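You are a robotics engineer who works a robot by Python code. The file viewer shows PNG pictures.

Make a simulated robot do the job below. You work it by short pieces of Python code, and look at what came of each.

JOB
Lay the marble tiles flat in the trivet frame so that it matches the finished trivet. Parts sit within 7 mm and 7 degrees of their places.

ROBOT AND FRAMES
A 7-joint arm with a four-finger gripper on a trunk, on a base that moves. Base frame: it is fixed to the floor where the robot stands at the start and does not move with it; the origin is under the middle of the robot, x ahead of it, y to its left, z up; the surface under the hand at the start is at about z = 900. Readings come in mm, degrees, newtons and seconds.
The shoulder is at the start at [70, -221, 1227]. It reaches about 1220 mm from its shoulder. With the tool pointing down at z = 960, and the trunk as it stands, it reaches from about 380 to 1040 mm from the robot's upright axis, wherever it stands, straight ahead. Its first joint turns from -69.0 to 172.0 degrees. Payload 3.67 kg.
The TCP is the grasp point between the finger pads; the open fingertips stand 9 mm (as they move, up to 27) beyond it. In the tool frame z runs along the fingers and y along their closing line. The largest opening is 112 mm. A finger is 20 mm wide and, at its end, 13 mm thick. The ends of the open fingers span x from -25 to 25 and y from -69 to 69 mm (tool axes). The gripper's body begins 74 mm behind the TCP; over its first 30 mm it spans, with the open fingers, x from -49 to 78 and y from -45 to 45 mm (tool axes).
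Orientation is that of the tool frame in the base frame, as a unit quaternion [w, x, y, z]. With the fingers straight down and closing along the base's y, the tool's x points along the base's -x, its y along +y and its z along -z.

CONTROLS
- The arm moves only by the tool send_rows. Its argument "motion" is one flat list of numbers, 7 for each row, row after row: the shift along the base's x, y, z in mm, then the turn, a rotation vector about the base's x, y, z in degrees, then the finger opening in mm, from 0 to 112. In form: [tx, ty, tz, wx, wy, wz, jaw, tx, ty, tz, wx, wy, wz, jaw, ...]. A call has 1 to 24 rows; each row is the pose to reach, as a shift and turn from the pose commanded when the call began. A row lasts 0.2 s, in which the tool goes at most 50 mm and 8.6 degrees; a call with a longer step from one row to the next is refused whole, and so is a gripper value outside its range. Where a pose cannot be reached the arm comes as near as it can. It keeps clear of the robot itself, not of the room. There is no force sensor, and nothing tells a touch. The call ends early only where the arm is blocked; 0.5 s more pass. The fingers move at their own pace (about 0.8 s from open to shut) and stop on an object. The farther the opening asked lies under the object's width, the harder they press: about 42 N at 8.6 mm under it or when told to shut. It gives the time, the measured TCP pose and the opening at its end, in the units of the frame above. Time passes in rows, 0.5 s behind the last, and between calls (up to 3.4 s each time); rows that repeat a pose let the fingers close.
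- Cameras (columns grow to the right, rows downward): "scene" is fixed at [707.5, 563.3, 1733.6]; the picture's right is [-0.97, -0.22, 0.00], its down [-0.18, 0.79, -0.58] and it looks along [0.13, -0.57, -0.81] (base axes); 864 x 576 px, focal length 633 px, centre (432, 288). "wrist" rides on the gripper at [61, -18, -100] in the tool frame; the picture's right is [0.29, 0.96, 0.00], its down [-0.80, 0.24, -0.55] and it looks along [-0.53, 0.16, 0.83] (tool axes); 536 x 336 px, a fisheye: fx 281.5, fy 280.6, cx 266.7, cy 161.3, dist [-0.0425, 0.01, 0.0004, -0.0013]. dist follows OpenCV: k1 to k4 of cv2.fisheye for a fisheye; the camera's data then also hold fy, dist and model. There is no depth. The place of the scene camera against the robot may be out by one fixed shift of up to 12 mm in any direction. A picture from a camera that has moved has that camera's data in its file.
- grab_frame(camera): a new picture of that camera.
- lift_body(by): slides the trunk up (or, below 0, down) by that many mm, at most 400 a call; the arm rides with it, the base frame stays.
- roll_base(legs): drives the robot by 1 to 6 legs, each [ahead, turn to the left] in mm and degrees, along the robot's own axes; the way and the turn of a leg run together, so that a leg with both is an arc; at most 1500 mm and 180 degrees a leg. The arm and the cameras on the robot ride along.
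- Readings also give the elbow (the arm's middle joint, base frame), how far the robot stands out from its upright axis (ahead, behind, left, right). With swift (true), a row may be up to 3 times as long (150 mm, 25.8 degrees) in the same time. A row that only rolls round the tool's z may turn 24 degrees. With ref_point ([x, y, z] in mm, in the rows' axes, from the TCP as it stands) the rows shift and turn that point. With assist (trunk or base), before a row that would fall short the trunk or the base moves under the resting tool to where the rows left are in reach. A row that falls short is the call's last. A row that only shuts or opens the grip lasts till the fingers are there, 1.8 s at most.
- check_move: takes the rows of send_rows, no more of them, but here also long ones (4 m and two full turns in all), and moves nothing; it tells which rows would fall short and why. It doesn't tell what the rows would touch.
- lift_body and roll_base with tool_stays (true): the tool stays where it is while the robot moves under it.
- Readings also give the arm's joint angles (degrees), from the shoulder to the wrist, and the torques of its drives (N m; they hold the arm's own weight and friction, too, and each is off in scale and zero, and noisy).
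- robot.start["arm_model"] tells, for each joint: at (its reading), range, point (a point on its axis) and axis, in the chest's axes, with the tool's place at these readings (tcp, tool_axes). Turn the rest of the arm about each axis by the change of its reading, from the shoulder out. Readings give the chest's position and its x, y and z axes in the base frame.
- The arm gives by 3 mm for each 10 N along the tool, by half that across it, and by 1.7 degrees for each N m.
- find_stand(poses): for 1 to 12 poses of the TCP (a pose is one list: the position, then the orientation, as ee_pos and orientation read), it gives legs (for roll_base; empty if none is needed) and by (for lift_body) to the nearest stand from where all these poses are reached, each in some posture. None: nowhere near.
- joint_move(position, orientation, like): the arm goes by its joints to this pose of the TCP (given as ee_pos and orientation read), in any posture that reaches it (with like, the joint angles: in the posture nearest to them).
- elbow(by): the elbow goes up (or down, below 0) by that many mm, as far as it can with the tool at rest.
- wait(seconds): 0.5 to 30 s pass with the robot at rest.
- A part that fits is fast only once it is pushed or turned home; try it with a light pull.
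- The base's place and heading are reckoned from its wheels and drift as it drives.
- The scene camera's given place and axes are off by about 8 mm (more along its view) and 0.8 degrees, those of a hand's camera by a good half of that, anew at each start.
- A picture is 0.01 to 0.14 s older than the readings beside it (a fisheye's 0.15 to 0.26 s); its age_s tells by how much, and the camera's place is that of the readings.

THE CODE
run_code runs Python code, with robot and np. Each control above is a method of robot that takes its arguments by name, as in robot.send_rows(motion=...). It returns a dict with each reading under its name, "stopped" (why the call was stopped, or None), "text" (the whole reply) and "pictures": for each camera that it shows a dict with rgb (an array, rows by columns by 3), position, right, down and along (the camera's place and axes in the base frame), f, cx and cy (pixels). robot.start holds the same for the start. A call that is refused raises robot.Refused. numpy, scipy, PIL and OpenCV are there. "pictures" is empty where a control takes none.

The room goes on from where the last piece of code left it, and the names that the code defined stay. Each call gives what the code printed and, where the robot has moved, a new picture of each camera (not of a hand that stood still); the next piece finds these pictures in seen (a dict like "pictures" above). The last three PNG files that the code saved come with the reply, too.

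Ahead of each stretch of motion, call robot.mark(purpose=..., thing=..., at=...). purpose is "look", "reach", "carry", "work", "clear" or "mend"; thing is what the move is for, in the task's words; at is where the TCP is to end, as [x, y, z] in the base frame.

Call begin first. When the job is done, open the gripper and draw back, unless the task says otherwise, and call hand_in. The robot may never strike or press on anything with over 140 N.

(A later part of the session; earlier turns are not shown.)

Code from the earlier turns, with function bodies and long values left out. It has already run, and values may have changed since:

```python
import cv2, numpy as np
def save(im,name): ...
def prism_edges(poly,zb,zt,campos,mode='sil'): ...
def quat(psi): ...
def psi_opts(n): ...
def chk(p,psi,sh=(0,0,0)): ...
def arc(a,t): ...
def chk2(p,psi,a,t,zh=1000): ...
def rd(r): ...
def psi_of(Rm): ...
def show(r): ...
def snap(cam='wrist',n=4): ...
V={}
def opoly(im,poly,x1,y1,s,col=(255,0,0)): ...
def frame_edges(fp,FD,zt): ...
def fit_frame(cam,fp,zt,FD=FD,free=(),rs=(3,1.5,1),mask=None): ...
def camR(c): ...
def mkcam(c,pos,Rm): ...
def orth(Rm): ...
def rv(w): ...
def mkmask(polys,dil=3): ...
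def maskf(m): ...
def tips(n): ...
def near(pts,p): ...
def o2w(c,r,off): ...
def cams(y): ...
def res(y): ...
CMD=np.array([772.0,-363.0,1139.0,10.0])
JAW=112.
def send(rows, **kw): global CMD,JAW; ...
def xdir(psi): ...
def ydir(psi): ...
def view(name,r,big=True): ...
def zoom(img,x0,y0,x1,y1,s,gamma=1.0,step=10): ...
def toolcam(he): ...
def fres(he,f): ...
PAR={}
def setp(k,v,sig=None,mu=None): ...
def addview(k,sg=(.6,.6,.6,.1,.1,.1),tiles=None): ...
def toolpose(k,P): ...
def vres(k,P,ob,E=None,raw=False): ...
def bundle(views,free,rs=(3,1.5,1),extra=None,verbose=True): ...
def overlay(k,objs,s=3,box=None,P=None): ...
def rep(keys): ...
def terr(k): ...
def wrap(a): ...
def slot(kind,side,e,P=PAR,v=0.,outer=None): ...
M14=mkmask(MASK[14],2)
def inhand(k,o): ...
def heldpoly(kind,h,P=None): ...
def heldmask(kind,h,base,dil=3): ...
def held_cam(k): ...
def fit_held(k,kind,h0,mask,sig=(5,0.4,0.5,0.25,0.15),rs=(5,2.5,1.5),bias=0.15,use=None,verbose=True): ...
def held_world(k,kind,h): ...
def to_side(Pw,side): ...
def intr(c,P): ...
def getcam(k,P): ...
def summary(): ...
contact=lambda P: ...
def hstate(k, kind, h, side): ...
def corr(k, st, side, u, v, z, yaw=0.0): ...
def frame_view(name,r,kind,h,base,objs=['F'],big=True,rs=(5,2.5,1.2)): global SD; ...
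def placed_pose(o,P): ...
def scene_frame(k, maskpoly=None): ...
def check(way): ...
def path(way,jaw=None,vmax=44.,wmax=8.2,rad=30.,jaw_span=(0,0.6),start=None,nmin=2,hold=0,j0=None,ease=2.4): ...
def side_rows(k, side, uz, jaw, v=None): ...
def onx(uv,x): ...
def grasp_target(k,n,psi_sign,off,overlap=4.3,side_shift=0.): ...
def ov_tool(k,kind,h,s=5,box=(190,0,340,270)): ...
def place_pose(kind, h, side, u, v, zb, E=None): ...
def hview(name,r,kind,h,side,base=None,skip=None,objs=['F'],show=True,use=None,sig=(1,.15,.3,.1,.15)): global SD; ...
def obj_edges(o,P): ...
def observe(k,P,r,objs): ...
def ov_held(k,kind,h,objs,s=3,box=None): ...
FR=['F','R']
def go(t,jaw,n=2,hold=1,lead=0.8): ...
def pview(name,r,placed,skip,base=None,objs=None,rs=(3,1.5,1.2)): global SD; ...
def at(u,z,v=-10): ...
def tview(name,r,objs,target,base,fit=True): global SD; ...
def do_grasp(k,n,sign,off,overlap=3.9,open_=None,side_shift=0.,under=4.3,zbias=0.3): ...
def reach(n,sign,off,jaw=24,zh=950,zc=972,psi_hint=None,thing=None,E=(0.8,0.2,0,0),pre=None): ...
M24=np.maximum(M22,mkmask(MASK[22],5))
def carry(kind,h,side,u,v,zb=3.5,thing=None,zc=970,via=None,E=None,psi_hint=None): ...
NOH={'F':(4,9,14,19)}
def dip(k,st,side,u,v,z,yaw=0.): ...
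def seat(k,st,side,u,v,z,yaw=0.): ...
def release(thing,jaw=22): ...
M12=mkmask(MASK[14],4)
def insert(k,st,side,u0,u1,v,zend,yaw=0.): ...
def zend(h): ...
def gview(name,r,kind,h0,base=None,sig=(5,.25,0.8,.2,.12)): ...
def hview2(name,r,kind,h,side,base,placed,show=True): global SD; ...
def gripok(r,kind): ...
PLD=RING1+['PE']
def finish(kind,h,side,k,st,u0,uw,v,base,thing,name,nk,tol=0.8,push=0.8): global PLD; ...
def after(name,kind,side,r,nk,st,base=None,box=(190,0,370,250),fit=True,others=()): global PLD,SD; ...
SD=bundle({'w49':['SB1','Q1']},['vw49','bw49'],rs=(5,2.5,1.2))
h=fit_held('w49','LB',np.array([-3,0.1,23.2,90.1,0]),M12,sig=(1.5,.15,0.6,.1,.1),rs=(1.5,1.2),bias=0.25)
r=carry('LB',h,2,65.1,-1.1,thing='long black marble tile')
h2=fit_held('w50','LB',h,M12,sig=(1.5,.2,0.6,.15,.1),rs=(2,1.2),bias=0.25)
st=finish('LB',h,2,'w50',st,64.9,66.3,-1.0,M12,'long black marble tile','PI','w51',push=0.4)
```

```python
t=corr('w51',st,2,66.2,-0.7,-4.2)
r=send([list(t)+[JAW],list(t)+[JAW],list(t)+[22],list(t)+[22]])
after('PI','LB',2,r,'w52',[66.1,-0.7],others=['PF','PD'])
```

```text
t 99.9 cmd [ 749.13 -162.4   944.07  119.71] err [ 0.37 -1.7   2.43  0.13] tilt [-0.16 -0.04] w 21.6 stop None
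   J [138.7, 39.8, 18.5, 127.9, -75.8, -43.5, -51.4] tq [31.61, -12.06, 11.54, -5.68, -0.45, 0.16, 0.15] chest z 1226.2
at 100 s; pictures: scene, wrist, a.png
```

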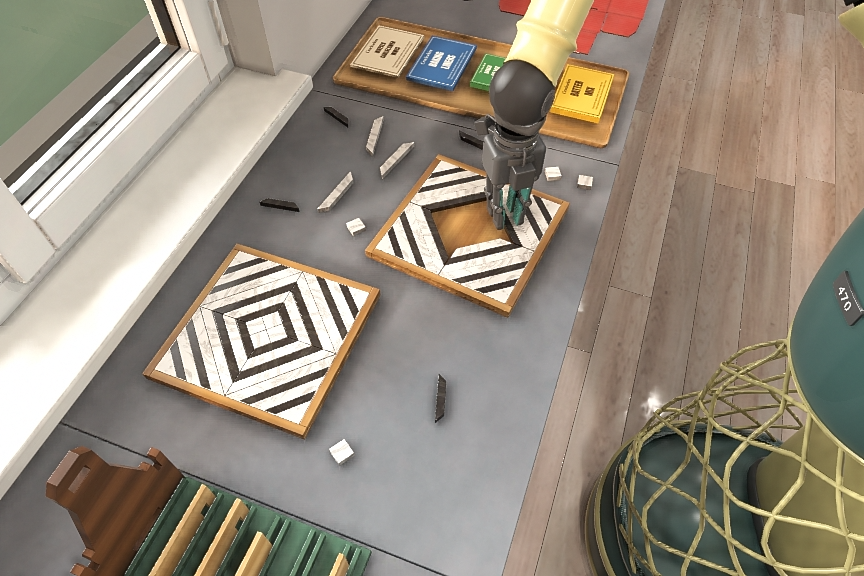

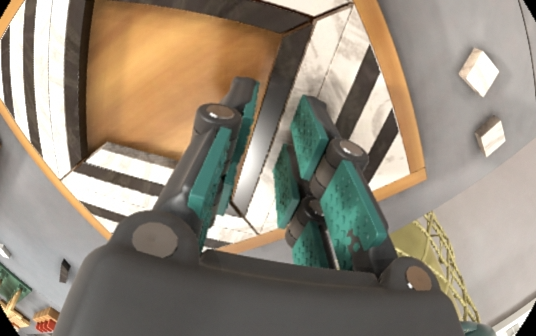

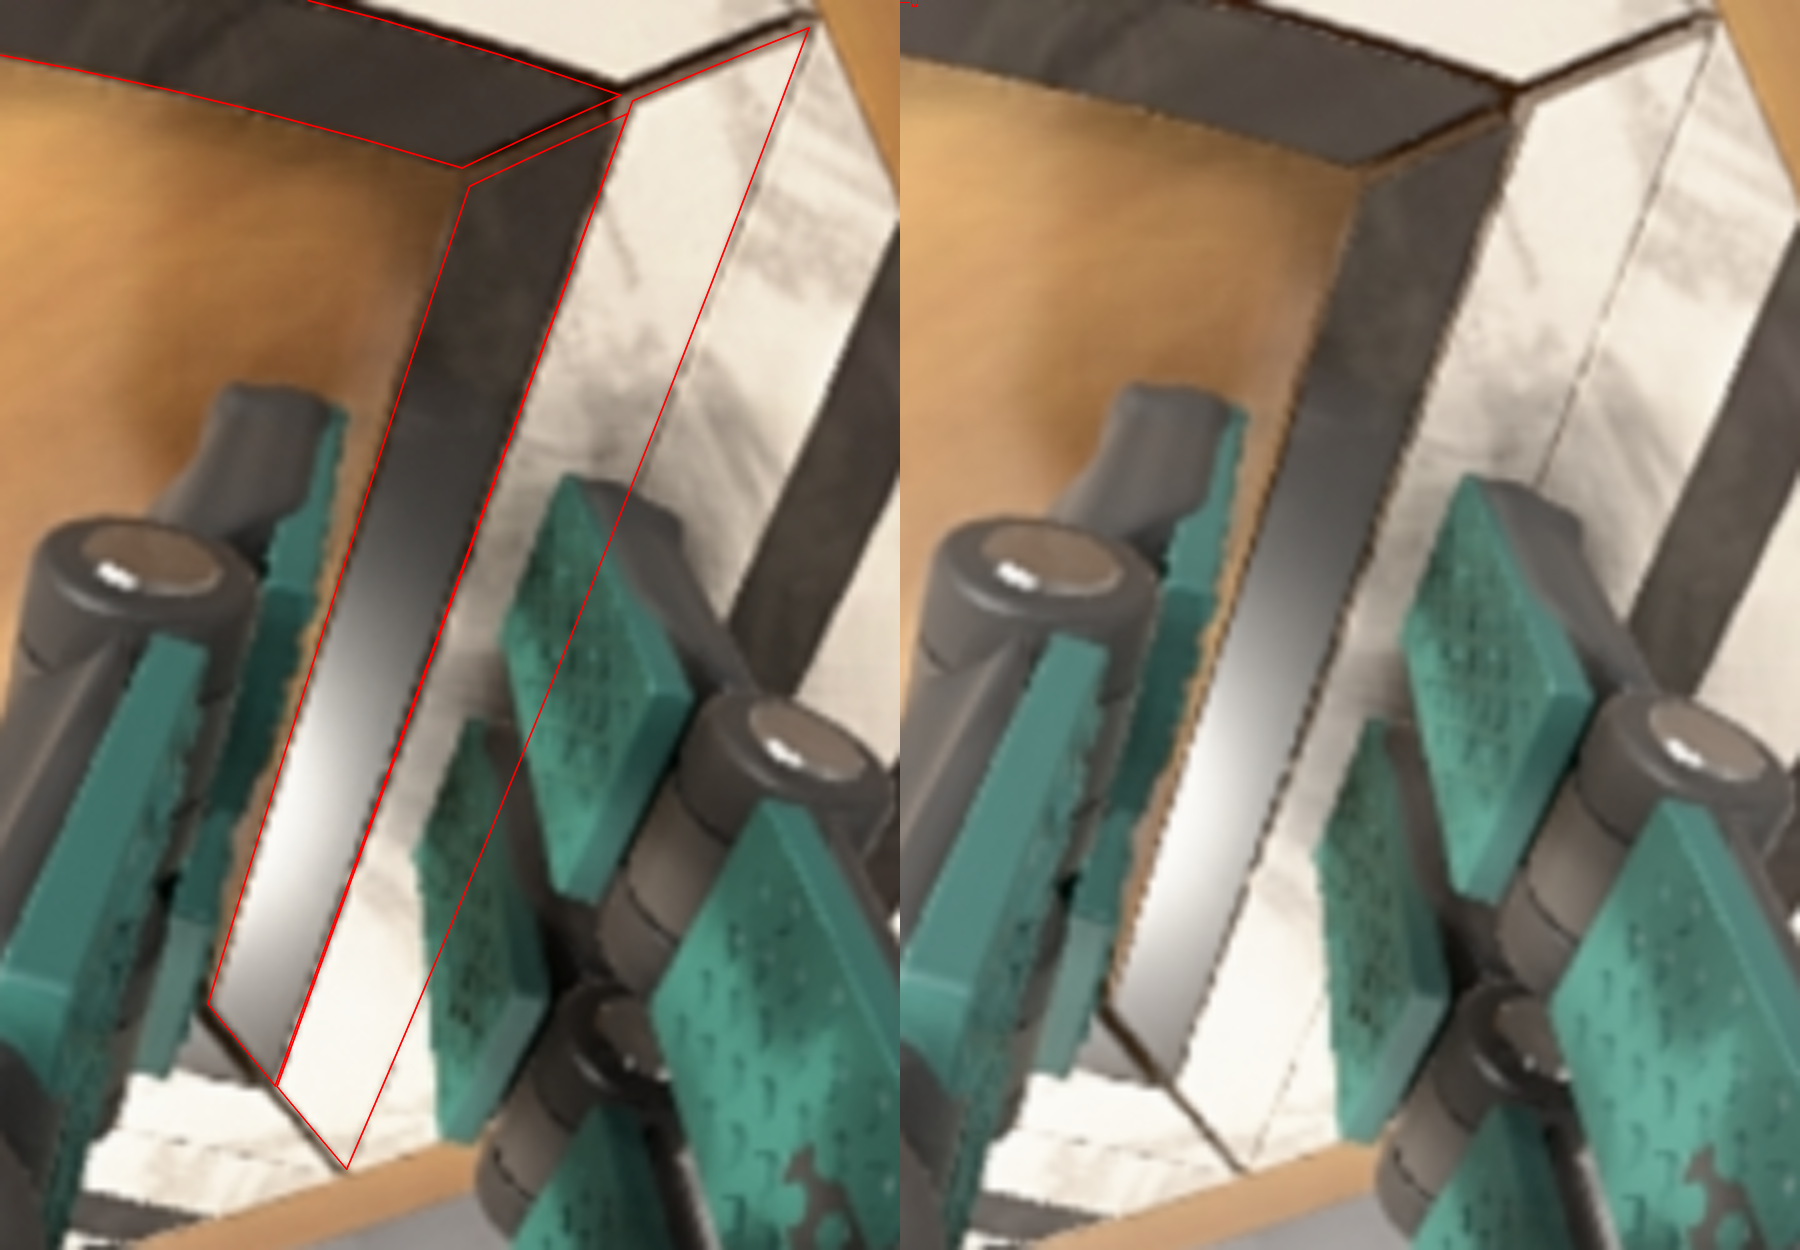

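```python
PAR['PI']=np.array([65.8,-0.7,0.1])
p=PAR['MW3'];print(check([[CMD[0],CMD[1],972,CMD[3]],[p[0],p[1],972,94.2],[p[0],p[1],930,94.2],[p[0],p[1],970,94.2],[761,-154,970,119.8],[761,-154,944,119.8]]))
print(check([[CMD[0],CMD[1],972,CMD[3]],[968,-268,972,70],[968,-268,930,70],[968,-268,970,70],[843,-107,970,-60.2],[843,-107,944,-60.2]]))
r=reach('MW3',-1,0,jaw=22,thing='medium white marble tile',E=(1,0.5,0,0))
tview('w53',r,['MW3','F','R','MW4','MW2','SB3','SB4','SB2','Q2'],'MW3',M24)
```

```text
every row is in reach
every row is in reach
12 rows, psi 94.2
t 103.2 cmd [1021.   -320.3   950.     94.19] err [ 1.8  -0.8  -0.9  -0.22] tilt [-0.17  0.32] w 21.6 stop None
   J [125.0, 43.1, 23.5, 85.0, -55.4, -56.1, -68.0] tq [43.84, -13.8, 13.93, -10.54, -0.44, -0.01, 0.16] chest z 1227.3
w53 MW3:89/0.42 F:33/0.10 MW4:12/0.20 SB3:81/0.23 SB4:51/0.32 SB2:4/0.24 R:59/0.33
terr [ 3.48 -1.73  0.18 -0.1  -0.11  0.18] sd [0.07 0.09 0.14 0.05 0.04 0.02] MW3 [1022.29 -319.61 -175.83] [ 0.28  0.19 -0.01]
at 103 s; pictures: scene, wrist, w.png
```

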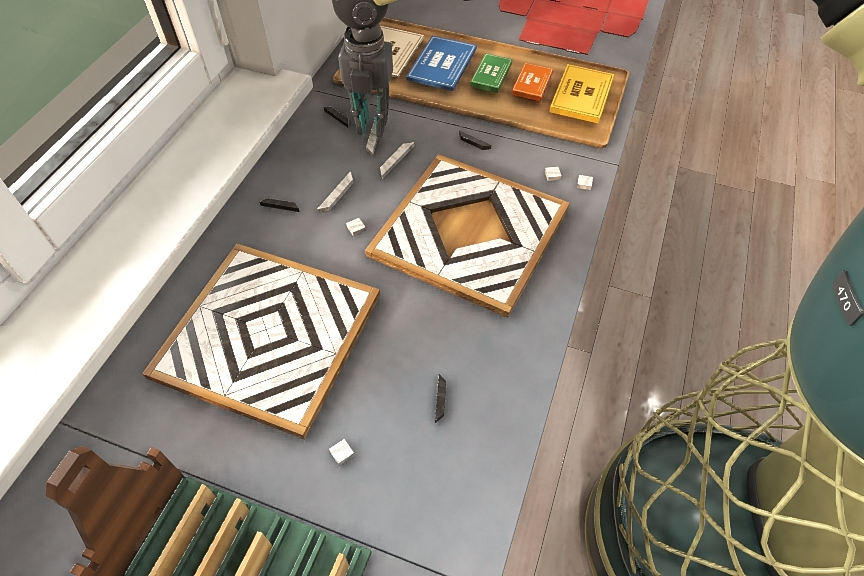

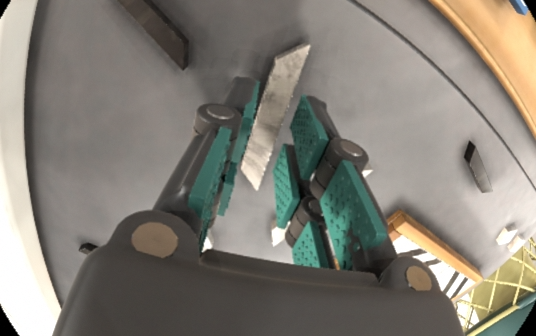

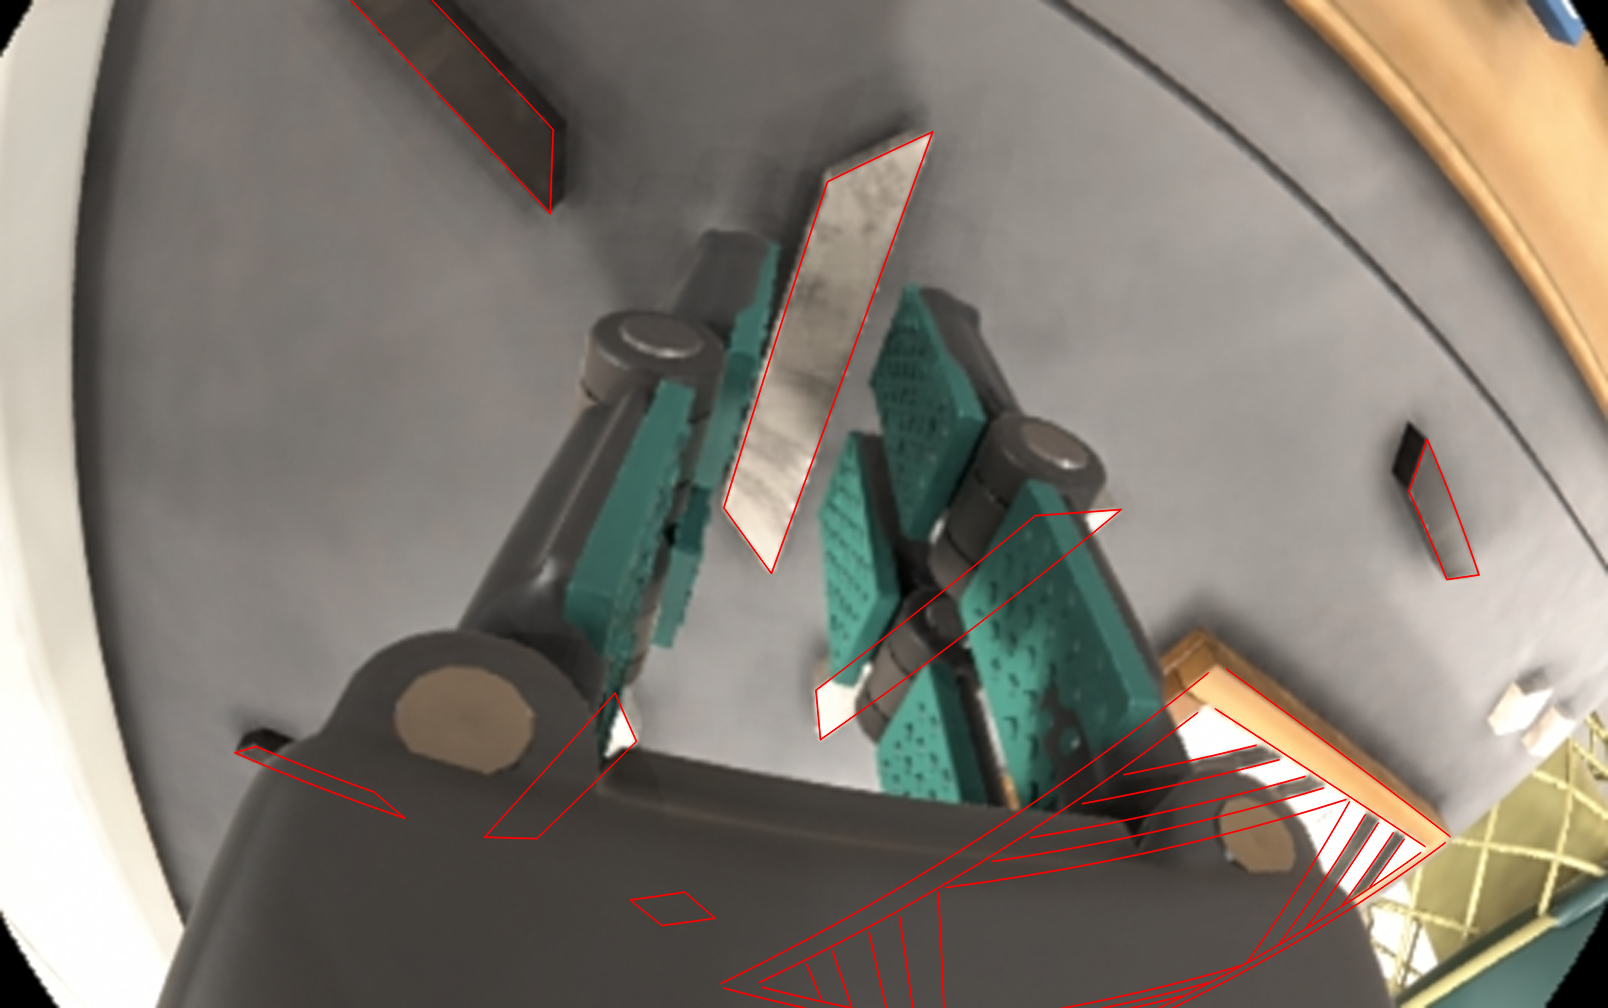

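```python
def gview2(name,r,n,kind,base,objs,sig=(1.5,.2,0.6,.12,.1),rs=(2.5,1.5,1.2),hn=None):
    # in-hand pose: first from the surroundings, then refined on the tile's own edges
    view(name,r,False);addview(name,(1.5,1.5,1.5,.12,.12,.2));V[name]['skip']=dict(NOH)
    c,a=inhand(name,n);hn_=np.round(a/90)*90
    V[name]['mask']=heldmask(kind,np.array([c[0],0,c[2],hn_,0]),base,dil=6)
    sd=bundle({name:objs},['v'+name,'b'+name],rs=(5,2.5,1.2));c,a=inhand(name,n);print('terr',np.round(terr(name),2),'sd',np.round(sd['v'+name][:3],2),'world',np.round(c,2),round(a,2))
    h=fit_held(name,kind,np.array([c[0],0.1,c[2],hn_+0.05,0]),base,sig=sig,rs=rs,bias=0.25 if kind in('LB','SB') else 0.15);print('overlap',round(27-h[2],2))
    save(ov_tool(name,kind,h,4),'a.png');return h
r=do_grasp('w53','MW3',-1,0,overlap=3.4,zbias=0.0,side_shift=-0.4)
h=gview2('w54',r,'MW3','MW',M14,['F','R','MW4','SB3','SB4']);print(gripok(r,'MW'))
```

```text
move [ -1.8    2.45 -18.15   0.08]
t 104.9 cmd [1019.2  -317.85  931.85   94.27] err [ 1.2  -1.35  0.25 -0.14] tilt [-0.07 -0.25] w 15.0 stop None
   J [123.9, 42.6, 22.9, 85.6, -55.9, -54.4, -67.2] tq [42.52, -13.23, 13.86, -10.4, -0.34, -0.04, 0.19] chest z 1227.3
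w54 F:36/0.09 MW4:25/0.40 SB3:78/0.25 SB4:40/0.38 R:55/0.30
terr [ 1.08  0.04  0.08 -0.11 -0.05 -0.21] sd [0.06 0.09 0.12] world [ 1.85 -1.9  23.6 ] 89.98
held [ 1.84 -0.21 22.81 90.18  0.02] +- [0.1  0.05 0.22 0.06 0.1 ] [([-0.0, 1.0], 40, 0.0, 0.2), ([0.7, -0.7], 22, -0.04, 0.12), ([-0.7, -0.7], 6, -0.09, 0.11)]
overlap 4.19
True
at 105 s; pictures: scene, wrist, a.png
```

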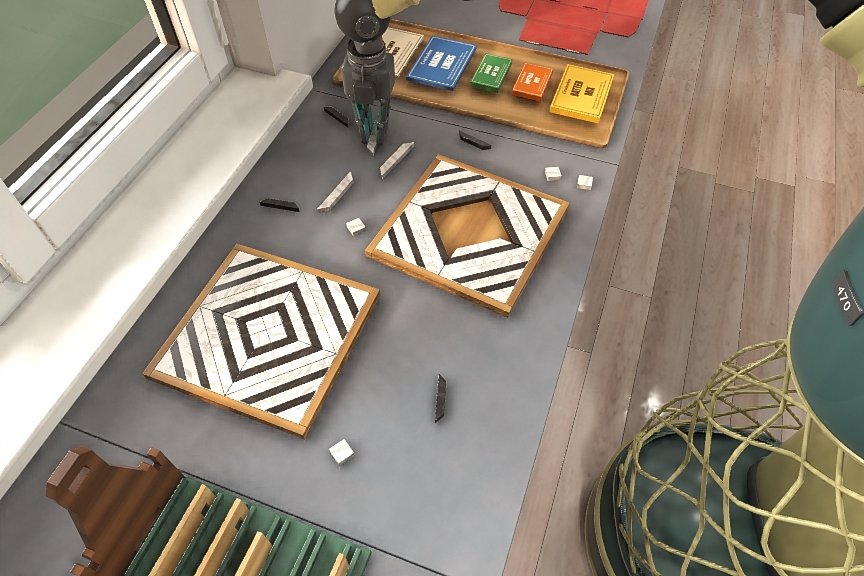

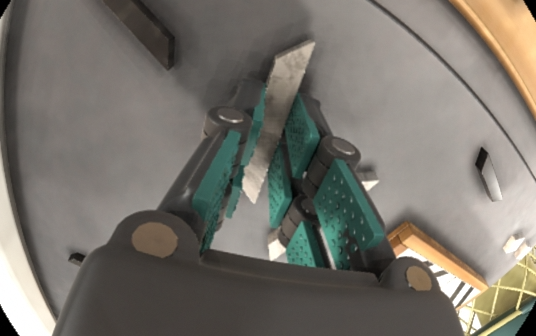

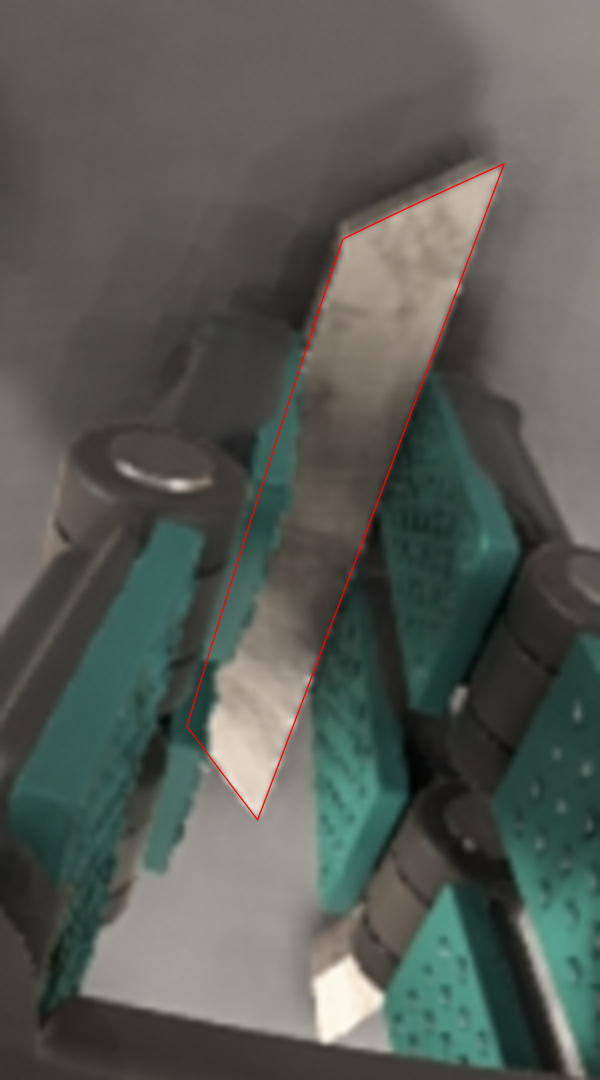

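```python
h=np.array([1.6,-0.05,23.1,90.12,0.0])
r=carry('MW',h,2,52.2,-0.8,thing='medium white marble tile')
st=hview2('w55',r,'MW',h,2,M14,PLD)
```

```text
12 rows to [ 761.4 -151.   951.9  119.9]
t 107.7 cmd [ 761.41 -151.03  951.94  119.9 ] err [ 0.19  0.63 -0.34 -0.06] tilt [0.02 0.26] w 15.0 stop None
   J [138.0, 38.7, 20.3, 126.5, -74.2, -43.8, -51.8] tq [33.96, -11.72, 12.03, -6.53, -0.23, -0.06, 0.09] chest z 1228.6
w55 F:416/0.13 R:481/0.19
terr [ 0.68  1.45  0.76  0.03 -0.    0.06] sd [0.09 0.09 0.05] state u,v,yaw,z,dz [51.76 -1.8   0.03  3.36  0.1 ]
at 108 s; pictures: scene, wrist, w.png
```

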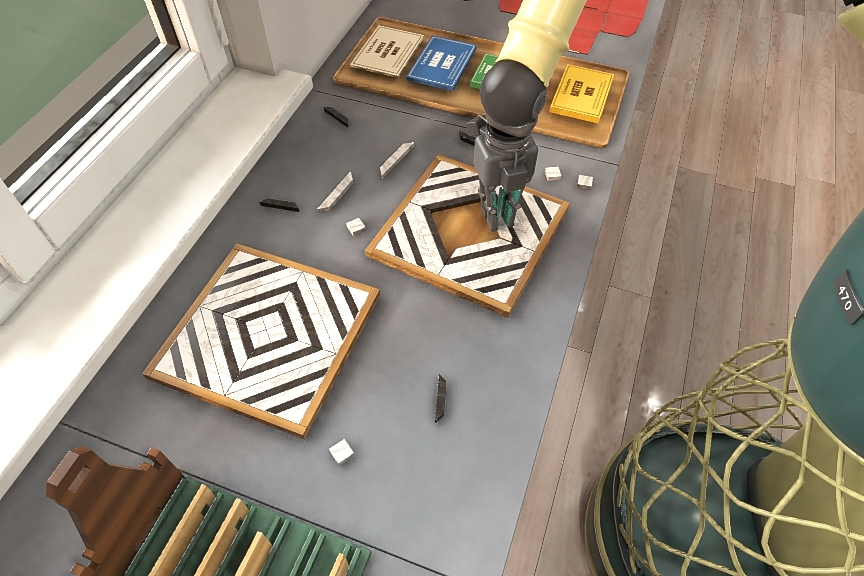

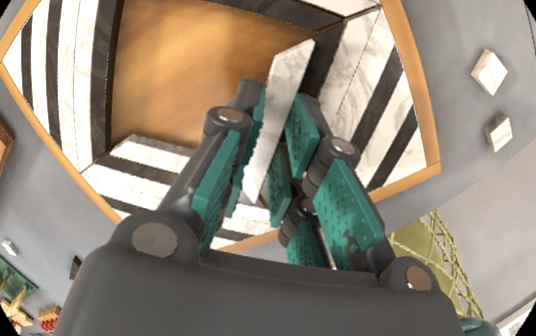

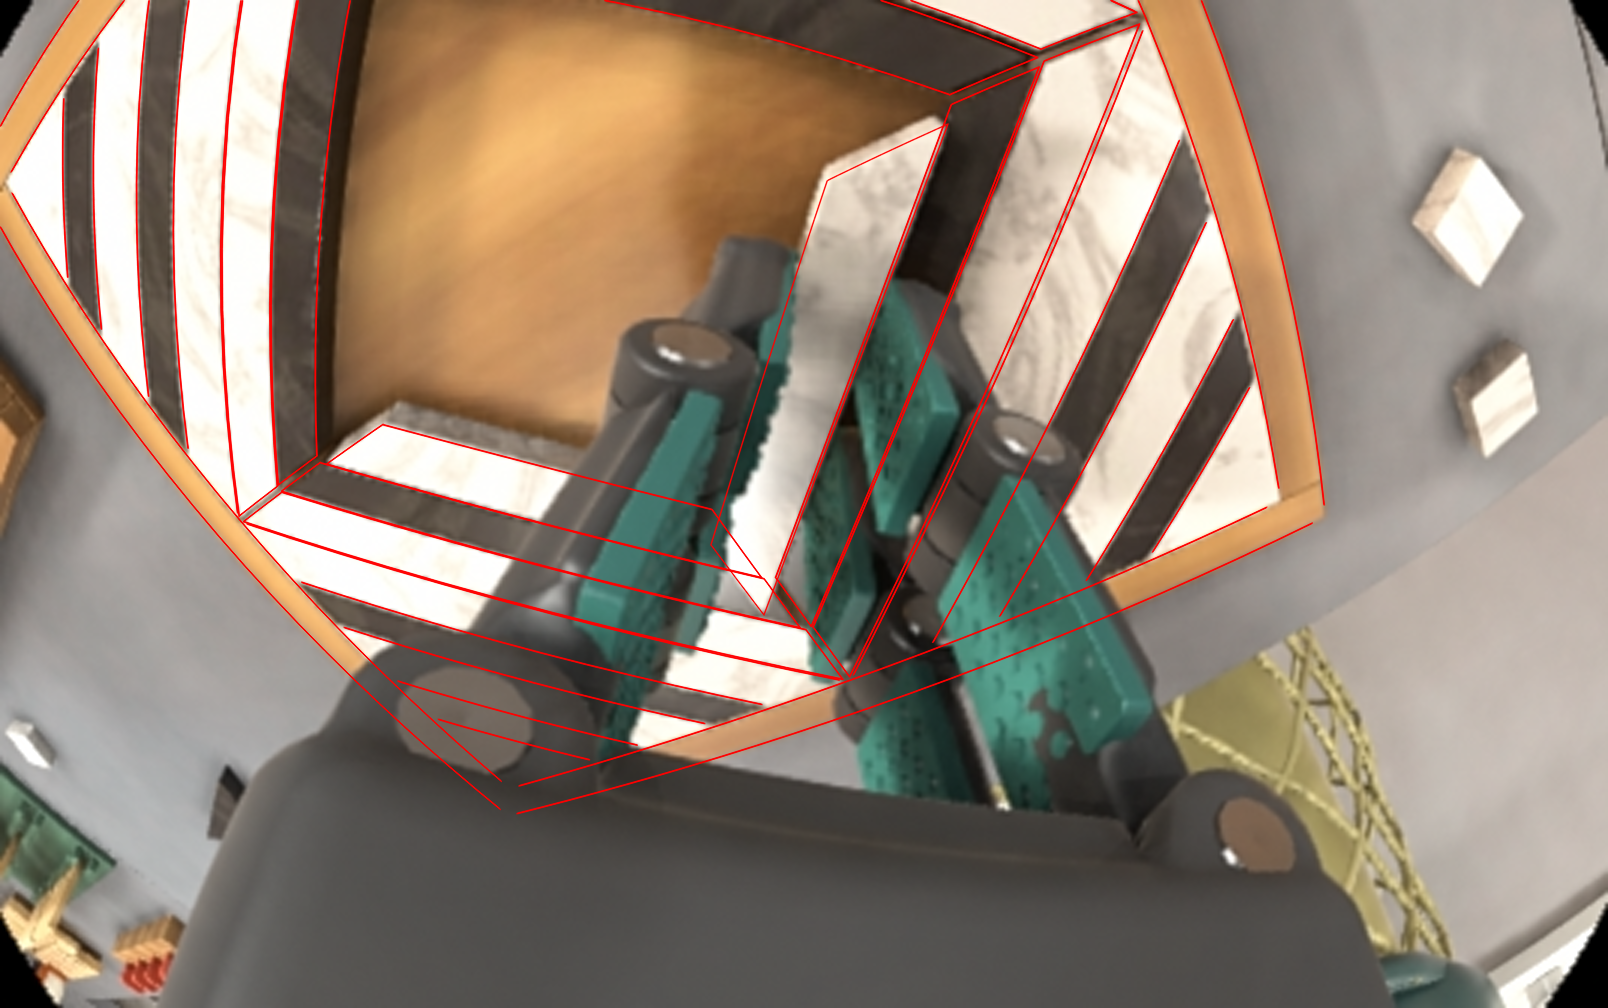

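```python
def finish2(kind,h,side,k,st,u0,uw,v,base,thing,name,nk,tol=1.0,push=0.8,others=(),jaw=22,rbase=None):
    r=insert(k,st,side,u0,uw+push,v,zend(h)-0.3)
    st=hview2(nk,r,kind,h,side,base,PLD,show=False)
    if st[3]<zend(h)+1.6 and abs(st[0]-uw)<tol and abs(st[1]-v)<1.8:
        r=release(thing,jaw);after(name,kind,side,r,nk+'r',st,base=rbase,others=others);print('released')
    else:
        print('NOT released');save(np.hstack([ov_held(nk,kind,h,FR+PLD,5,(200,0,380,250)),zoom(V[nk]['rgb'],200,0,380,250,5,0.8,step=1000)]),'b.png')
    return st
st=finish2('MW',h,2,'w55',st,52.2,54.3,-0.9,M14,'medium white marble tile','PJ','w56',push=0.9,others=['PI','PH'])
```

```text
move [ 0.07 -1.   -5.66 -0.03] [-2.53 -2.49 -8.16 -0.03]
t 109.0 cmd [ 758.87 -153.52  943.78  119.87] err [1.93 1.02 1.22 0.13] tilt [0.11 0.2 ] w 15.0 stop None
   J [137.5, 38.5, 19.7, 126.6, -75.2, -43.0, -51.4] tq [31.87, -12.07, 11.61, -4.12, -0.18, -0.14, 0.19] chest z 1228.6
w56 F:415/0.14 R:419/0.14
terr [2.58 1.64 1.25 0.17 0.13 0.03] sd [0.08 0.09 0.05] state u,v,yaw,z,dz [53.4  -0.05  0.14 -4.31  0.09]
t 109.8 cmd [ 758.87 -153.52  943.78  119.87] err [1.73 1.22 1.42 0.13] tilt [0.11 0.2 ] w 21.5 stop None
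   J [137.6, 38.6, 19.6, 126.7, -75.1, -43.0, -51.4] tq [32.04, -11.64, 11.43, -6.5, -0.29, 0.15, 0.07] chest z 1228.6
released
at 110 s; pictures: scene, wrist, a.png
```

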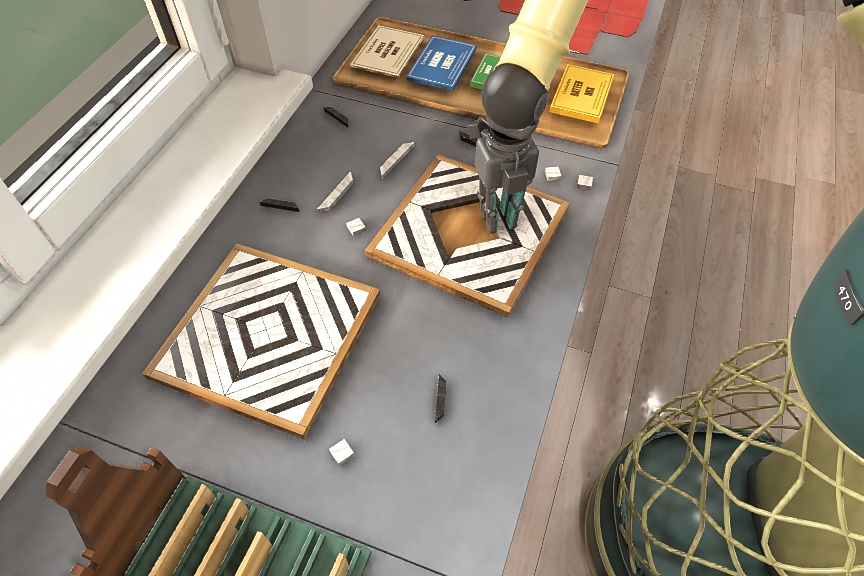

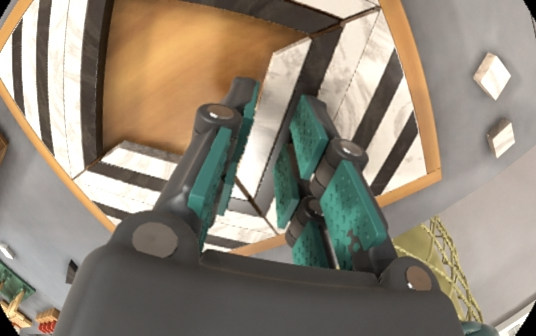

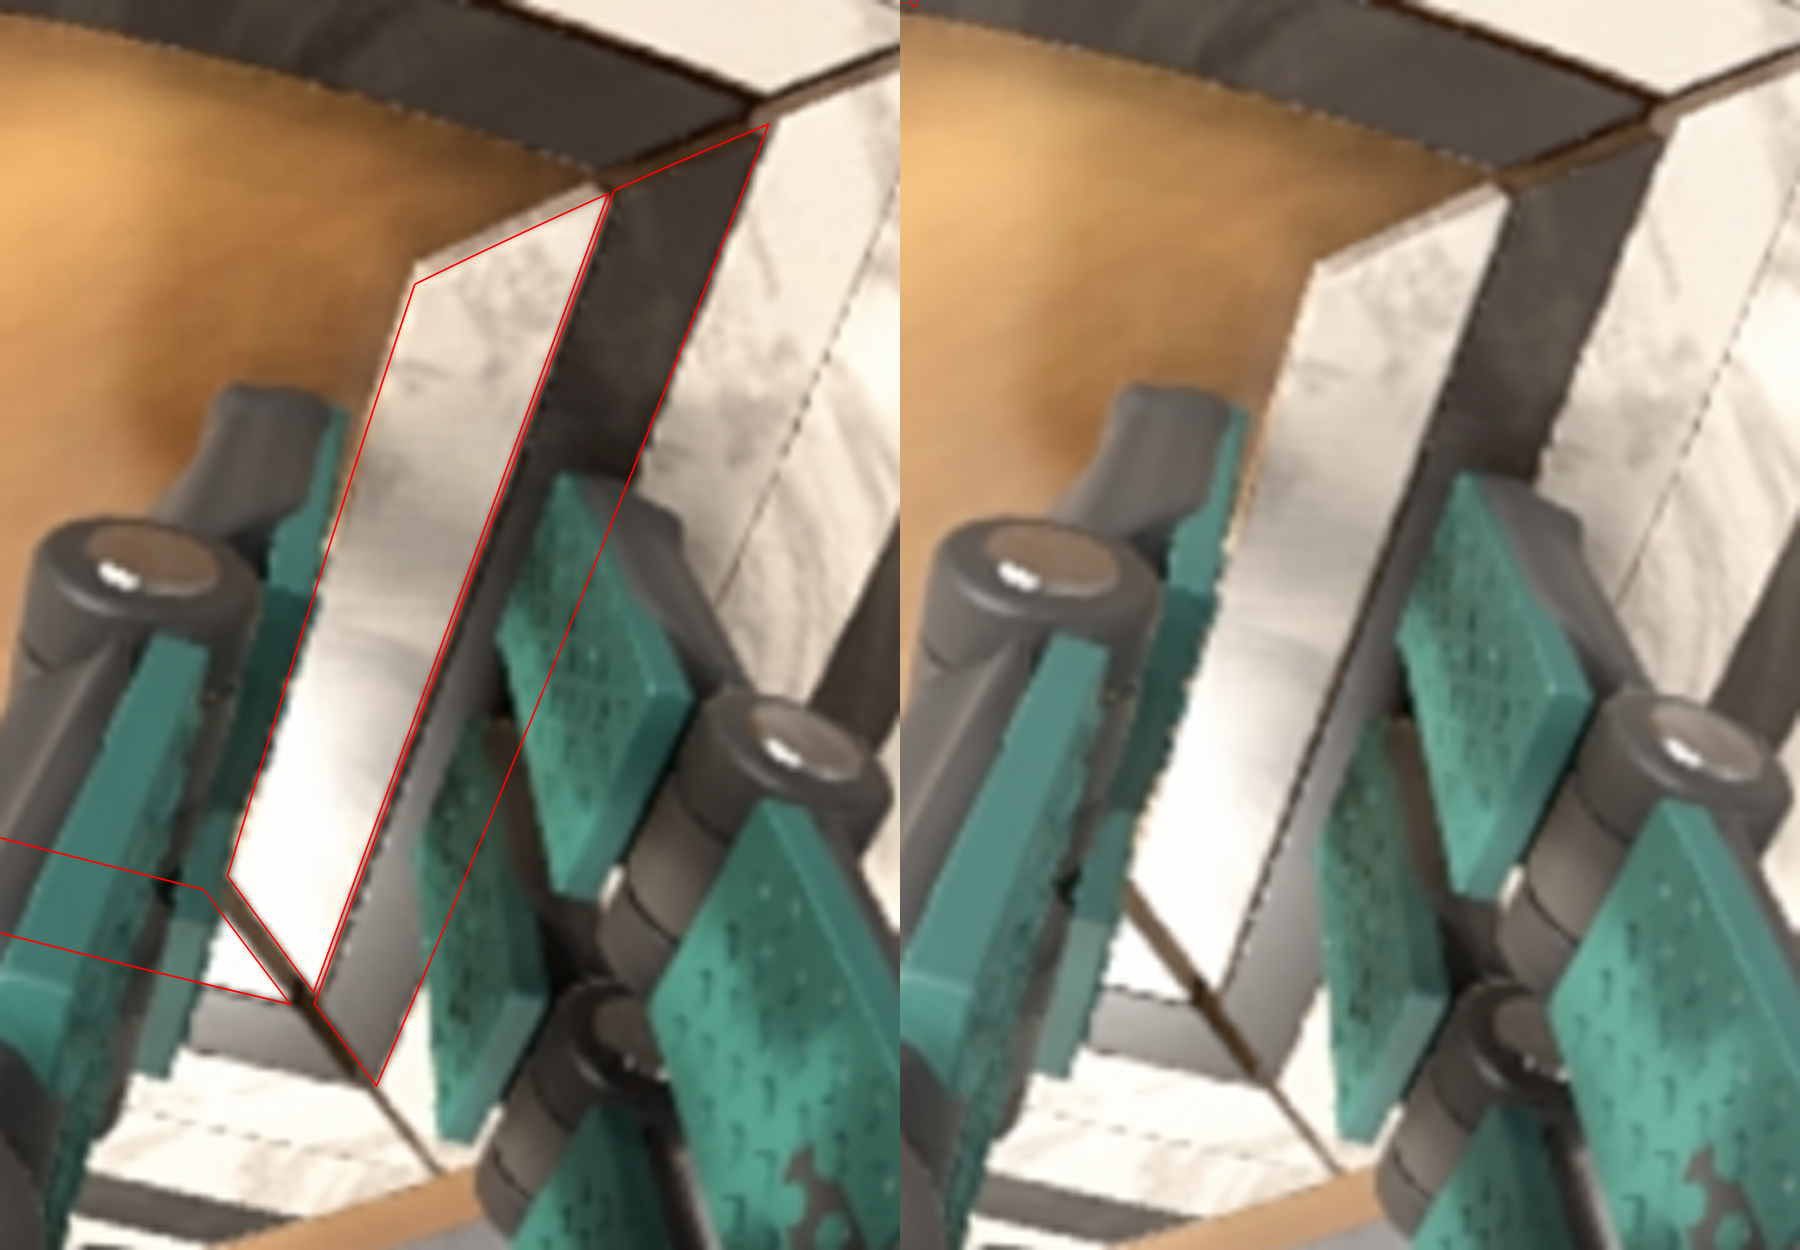

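```python
PAR['PJ']=np.array([53.5,-0.2,0.]);PAR['PI']=np.array([66.1,-0.9,0.1])
p=PAR['MW2'];print(check([[CMD[0],CMD[1],972,CMD[3]],[p[0],p[1],972,74],[p[0],p[1],930,74],[p[0],p[1],970,74],[826,-171,970,29.8],[826,-171,944,29.8]]))
r=reach('MW2',1,0,jaw=22,thing='medium white marble tile',E=(1.5,0.0,0,0))
tview('w57',r,['MW2','F','R','MW4','SB3','SB4','SB2','Q2'],'MW2',M24)
```

```text
every row is in reach
11 rows, psi 74.1
t 112.3 cmd [1041.36 -162.6   950.     74.13] err [ 1.34 -1.3   1.8   0.18] tilt [0.02 0.16] w 21.5 stop None
   J [121.3, 30.2, 27.1, 83.4, -49.9, -54.0, -40.2] tq [47.88, -5.82, 11.23, -11.32, -0.57, 0.15, 0.21] chest z 1226.6
w57 MW2:96/0.49 F:284/0.10 MW4:33/0.16 SB2:58/0.43 R:243/0.23
terr [ 1.88  0.22  1.8   0.27 -0.19  0.18] sd [0.08 0.08 0.12 0.05 0.03 0.02] MW2 [1042.82 -162.81  -15.63] [-0.05 -0.21  0.24]
at 112 s; pictures: scene, wrist, w.png
```

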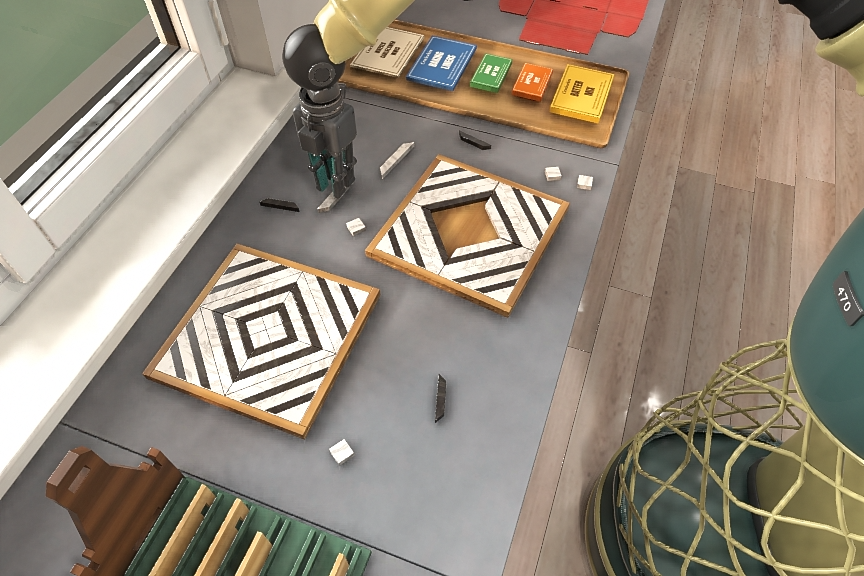

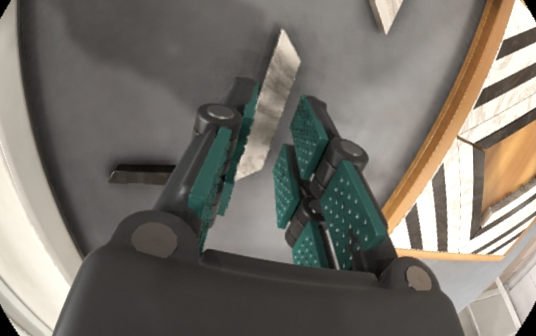

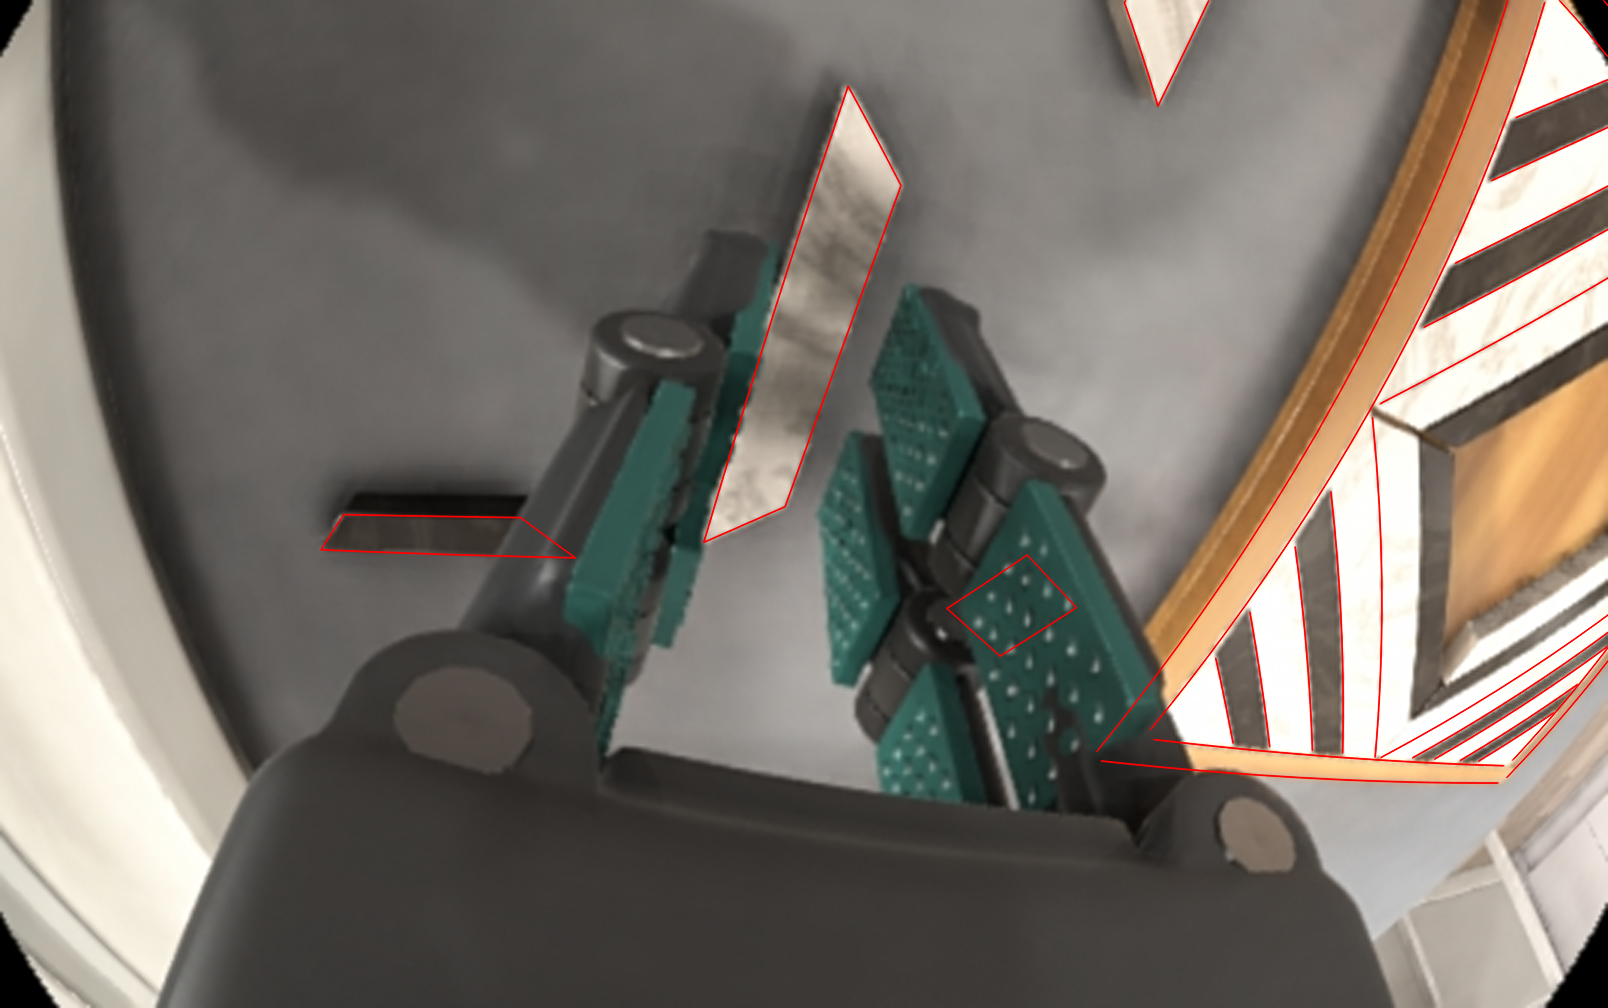

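```python
r=do_grasp('w57','MW2',1,0,overlap=3.4,zbias=0.0)
h=gview2('w58',r,'MW2','MW',M14,['F','R','MW4','SB2']);print(gripok(r,'MW'))
```

```text
move [ -0.42  -0.43 -18.96  -0.03]
t 113.8 cmd [1040.94 -163.02  931.04   74.1 ] err [ 1.36  1.42  0.46 -0.2 ] tilt [0.11 0.23] w 15.2 stop None
   J [119.9, 29.8, 26.6, 83.2, -49.9, -52.4, -39.8] tq [47.05, -6.03, 11.88, -9.83, -0.25, 0.09, 0.18] chest z 1226.6
w58 F:236/0.10 MW4:36/0.13 SB2:68/0.18 R:229/0.27
terr [ 1.57  0.68  0.68 -0.14 -0.08  0.27] sd [0.08 0.08 0.11] world [ 0.46 -0.48 23.37] -90.41
held [  0.2    0.01  22.97 -89.9    0.01] +- [0.14 0.09 0.28 0.08 0.1 ] [([-0.7, 0.7], 7, -0.05, 0.15), ([-0.0, 1.0], 14, 0.05, 0.17), ([0.7, 0.7], 21, -0.01, 0.33)]
overlap 4.03
True
at 114 s; pictures: scene, wrist, a.png
```

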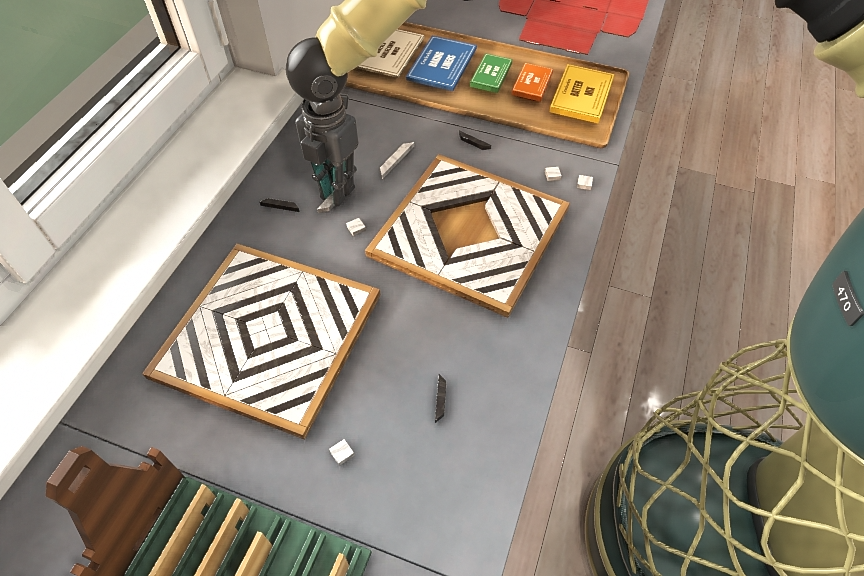

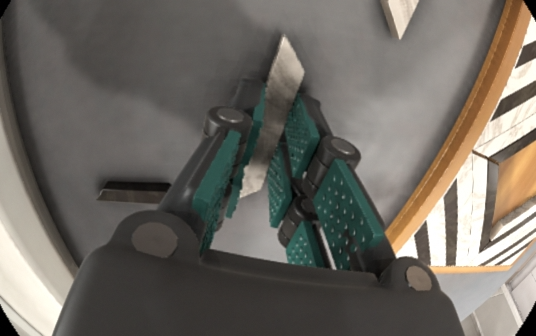

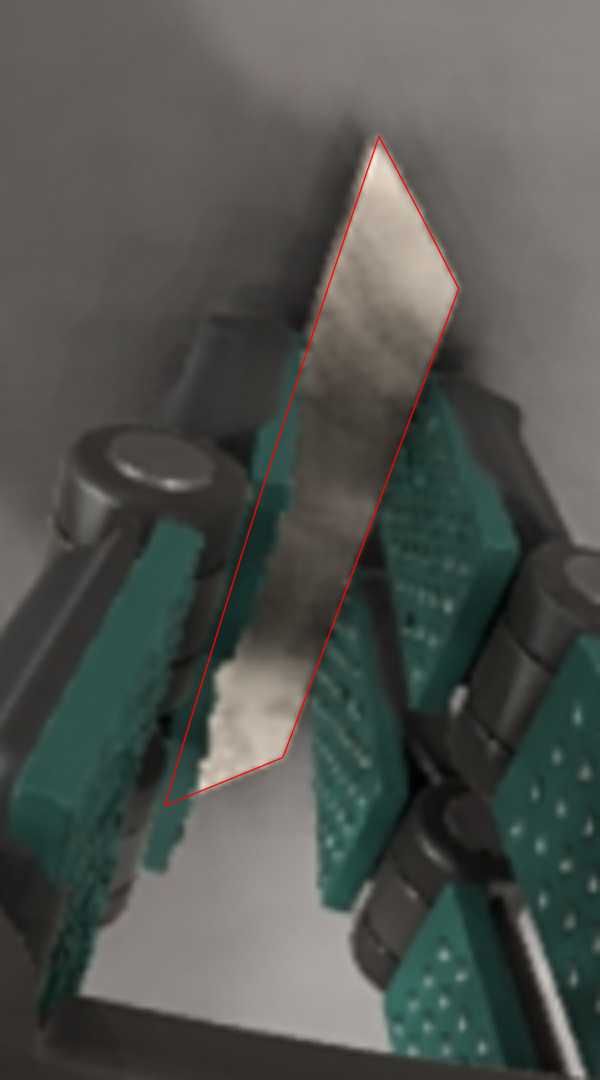

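```python
h=np.array([0.15,0.05,23.1,-89.9,0.0])
r=carry('MW',h,-1,51.8,-0.3,thing='medium white marble tile')
st=hview2('w59',r,'MW',h,-1,M14,PLD)
```

```text
10 rows to [ 823.5 -169.5  951.9   29.9]
t 116.2 cmd [ 823.54 -169.51  951.94   29.88] err [1.86 1.11 2.16 0.03] tilt [ 0.14 -0.08] w 15.2 stop None
   J [140.4, 24.0, 7.8, 118.0, -49.1, -31.7, 15.0] tq [37.76, -8.61, 7.63, -8.29, -0.23, -0.15, 0.33] chest z 1228.0
w59 F:543/0.14 R:526/0.17
terr [ 0.68  1.02  2.27 -0.05 -0.02  0.02] sd [0.07 0.06 0.05] state u,v,yaw,z,dz [51.18 -0.11 -0.05  4.87  0.02]
at 116 s; pictures: scene, wrist, w.png
```

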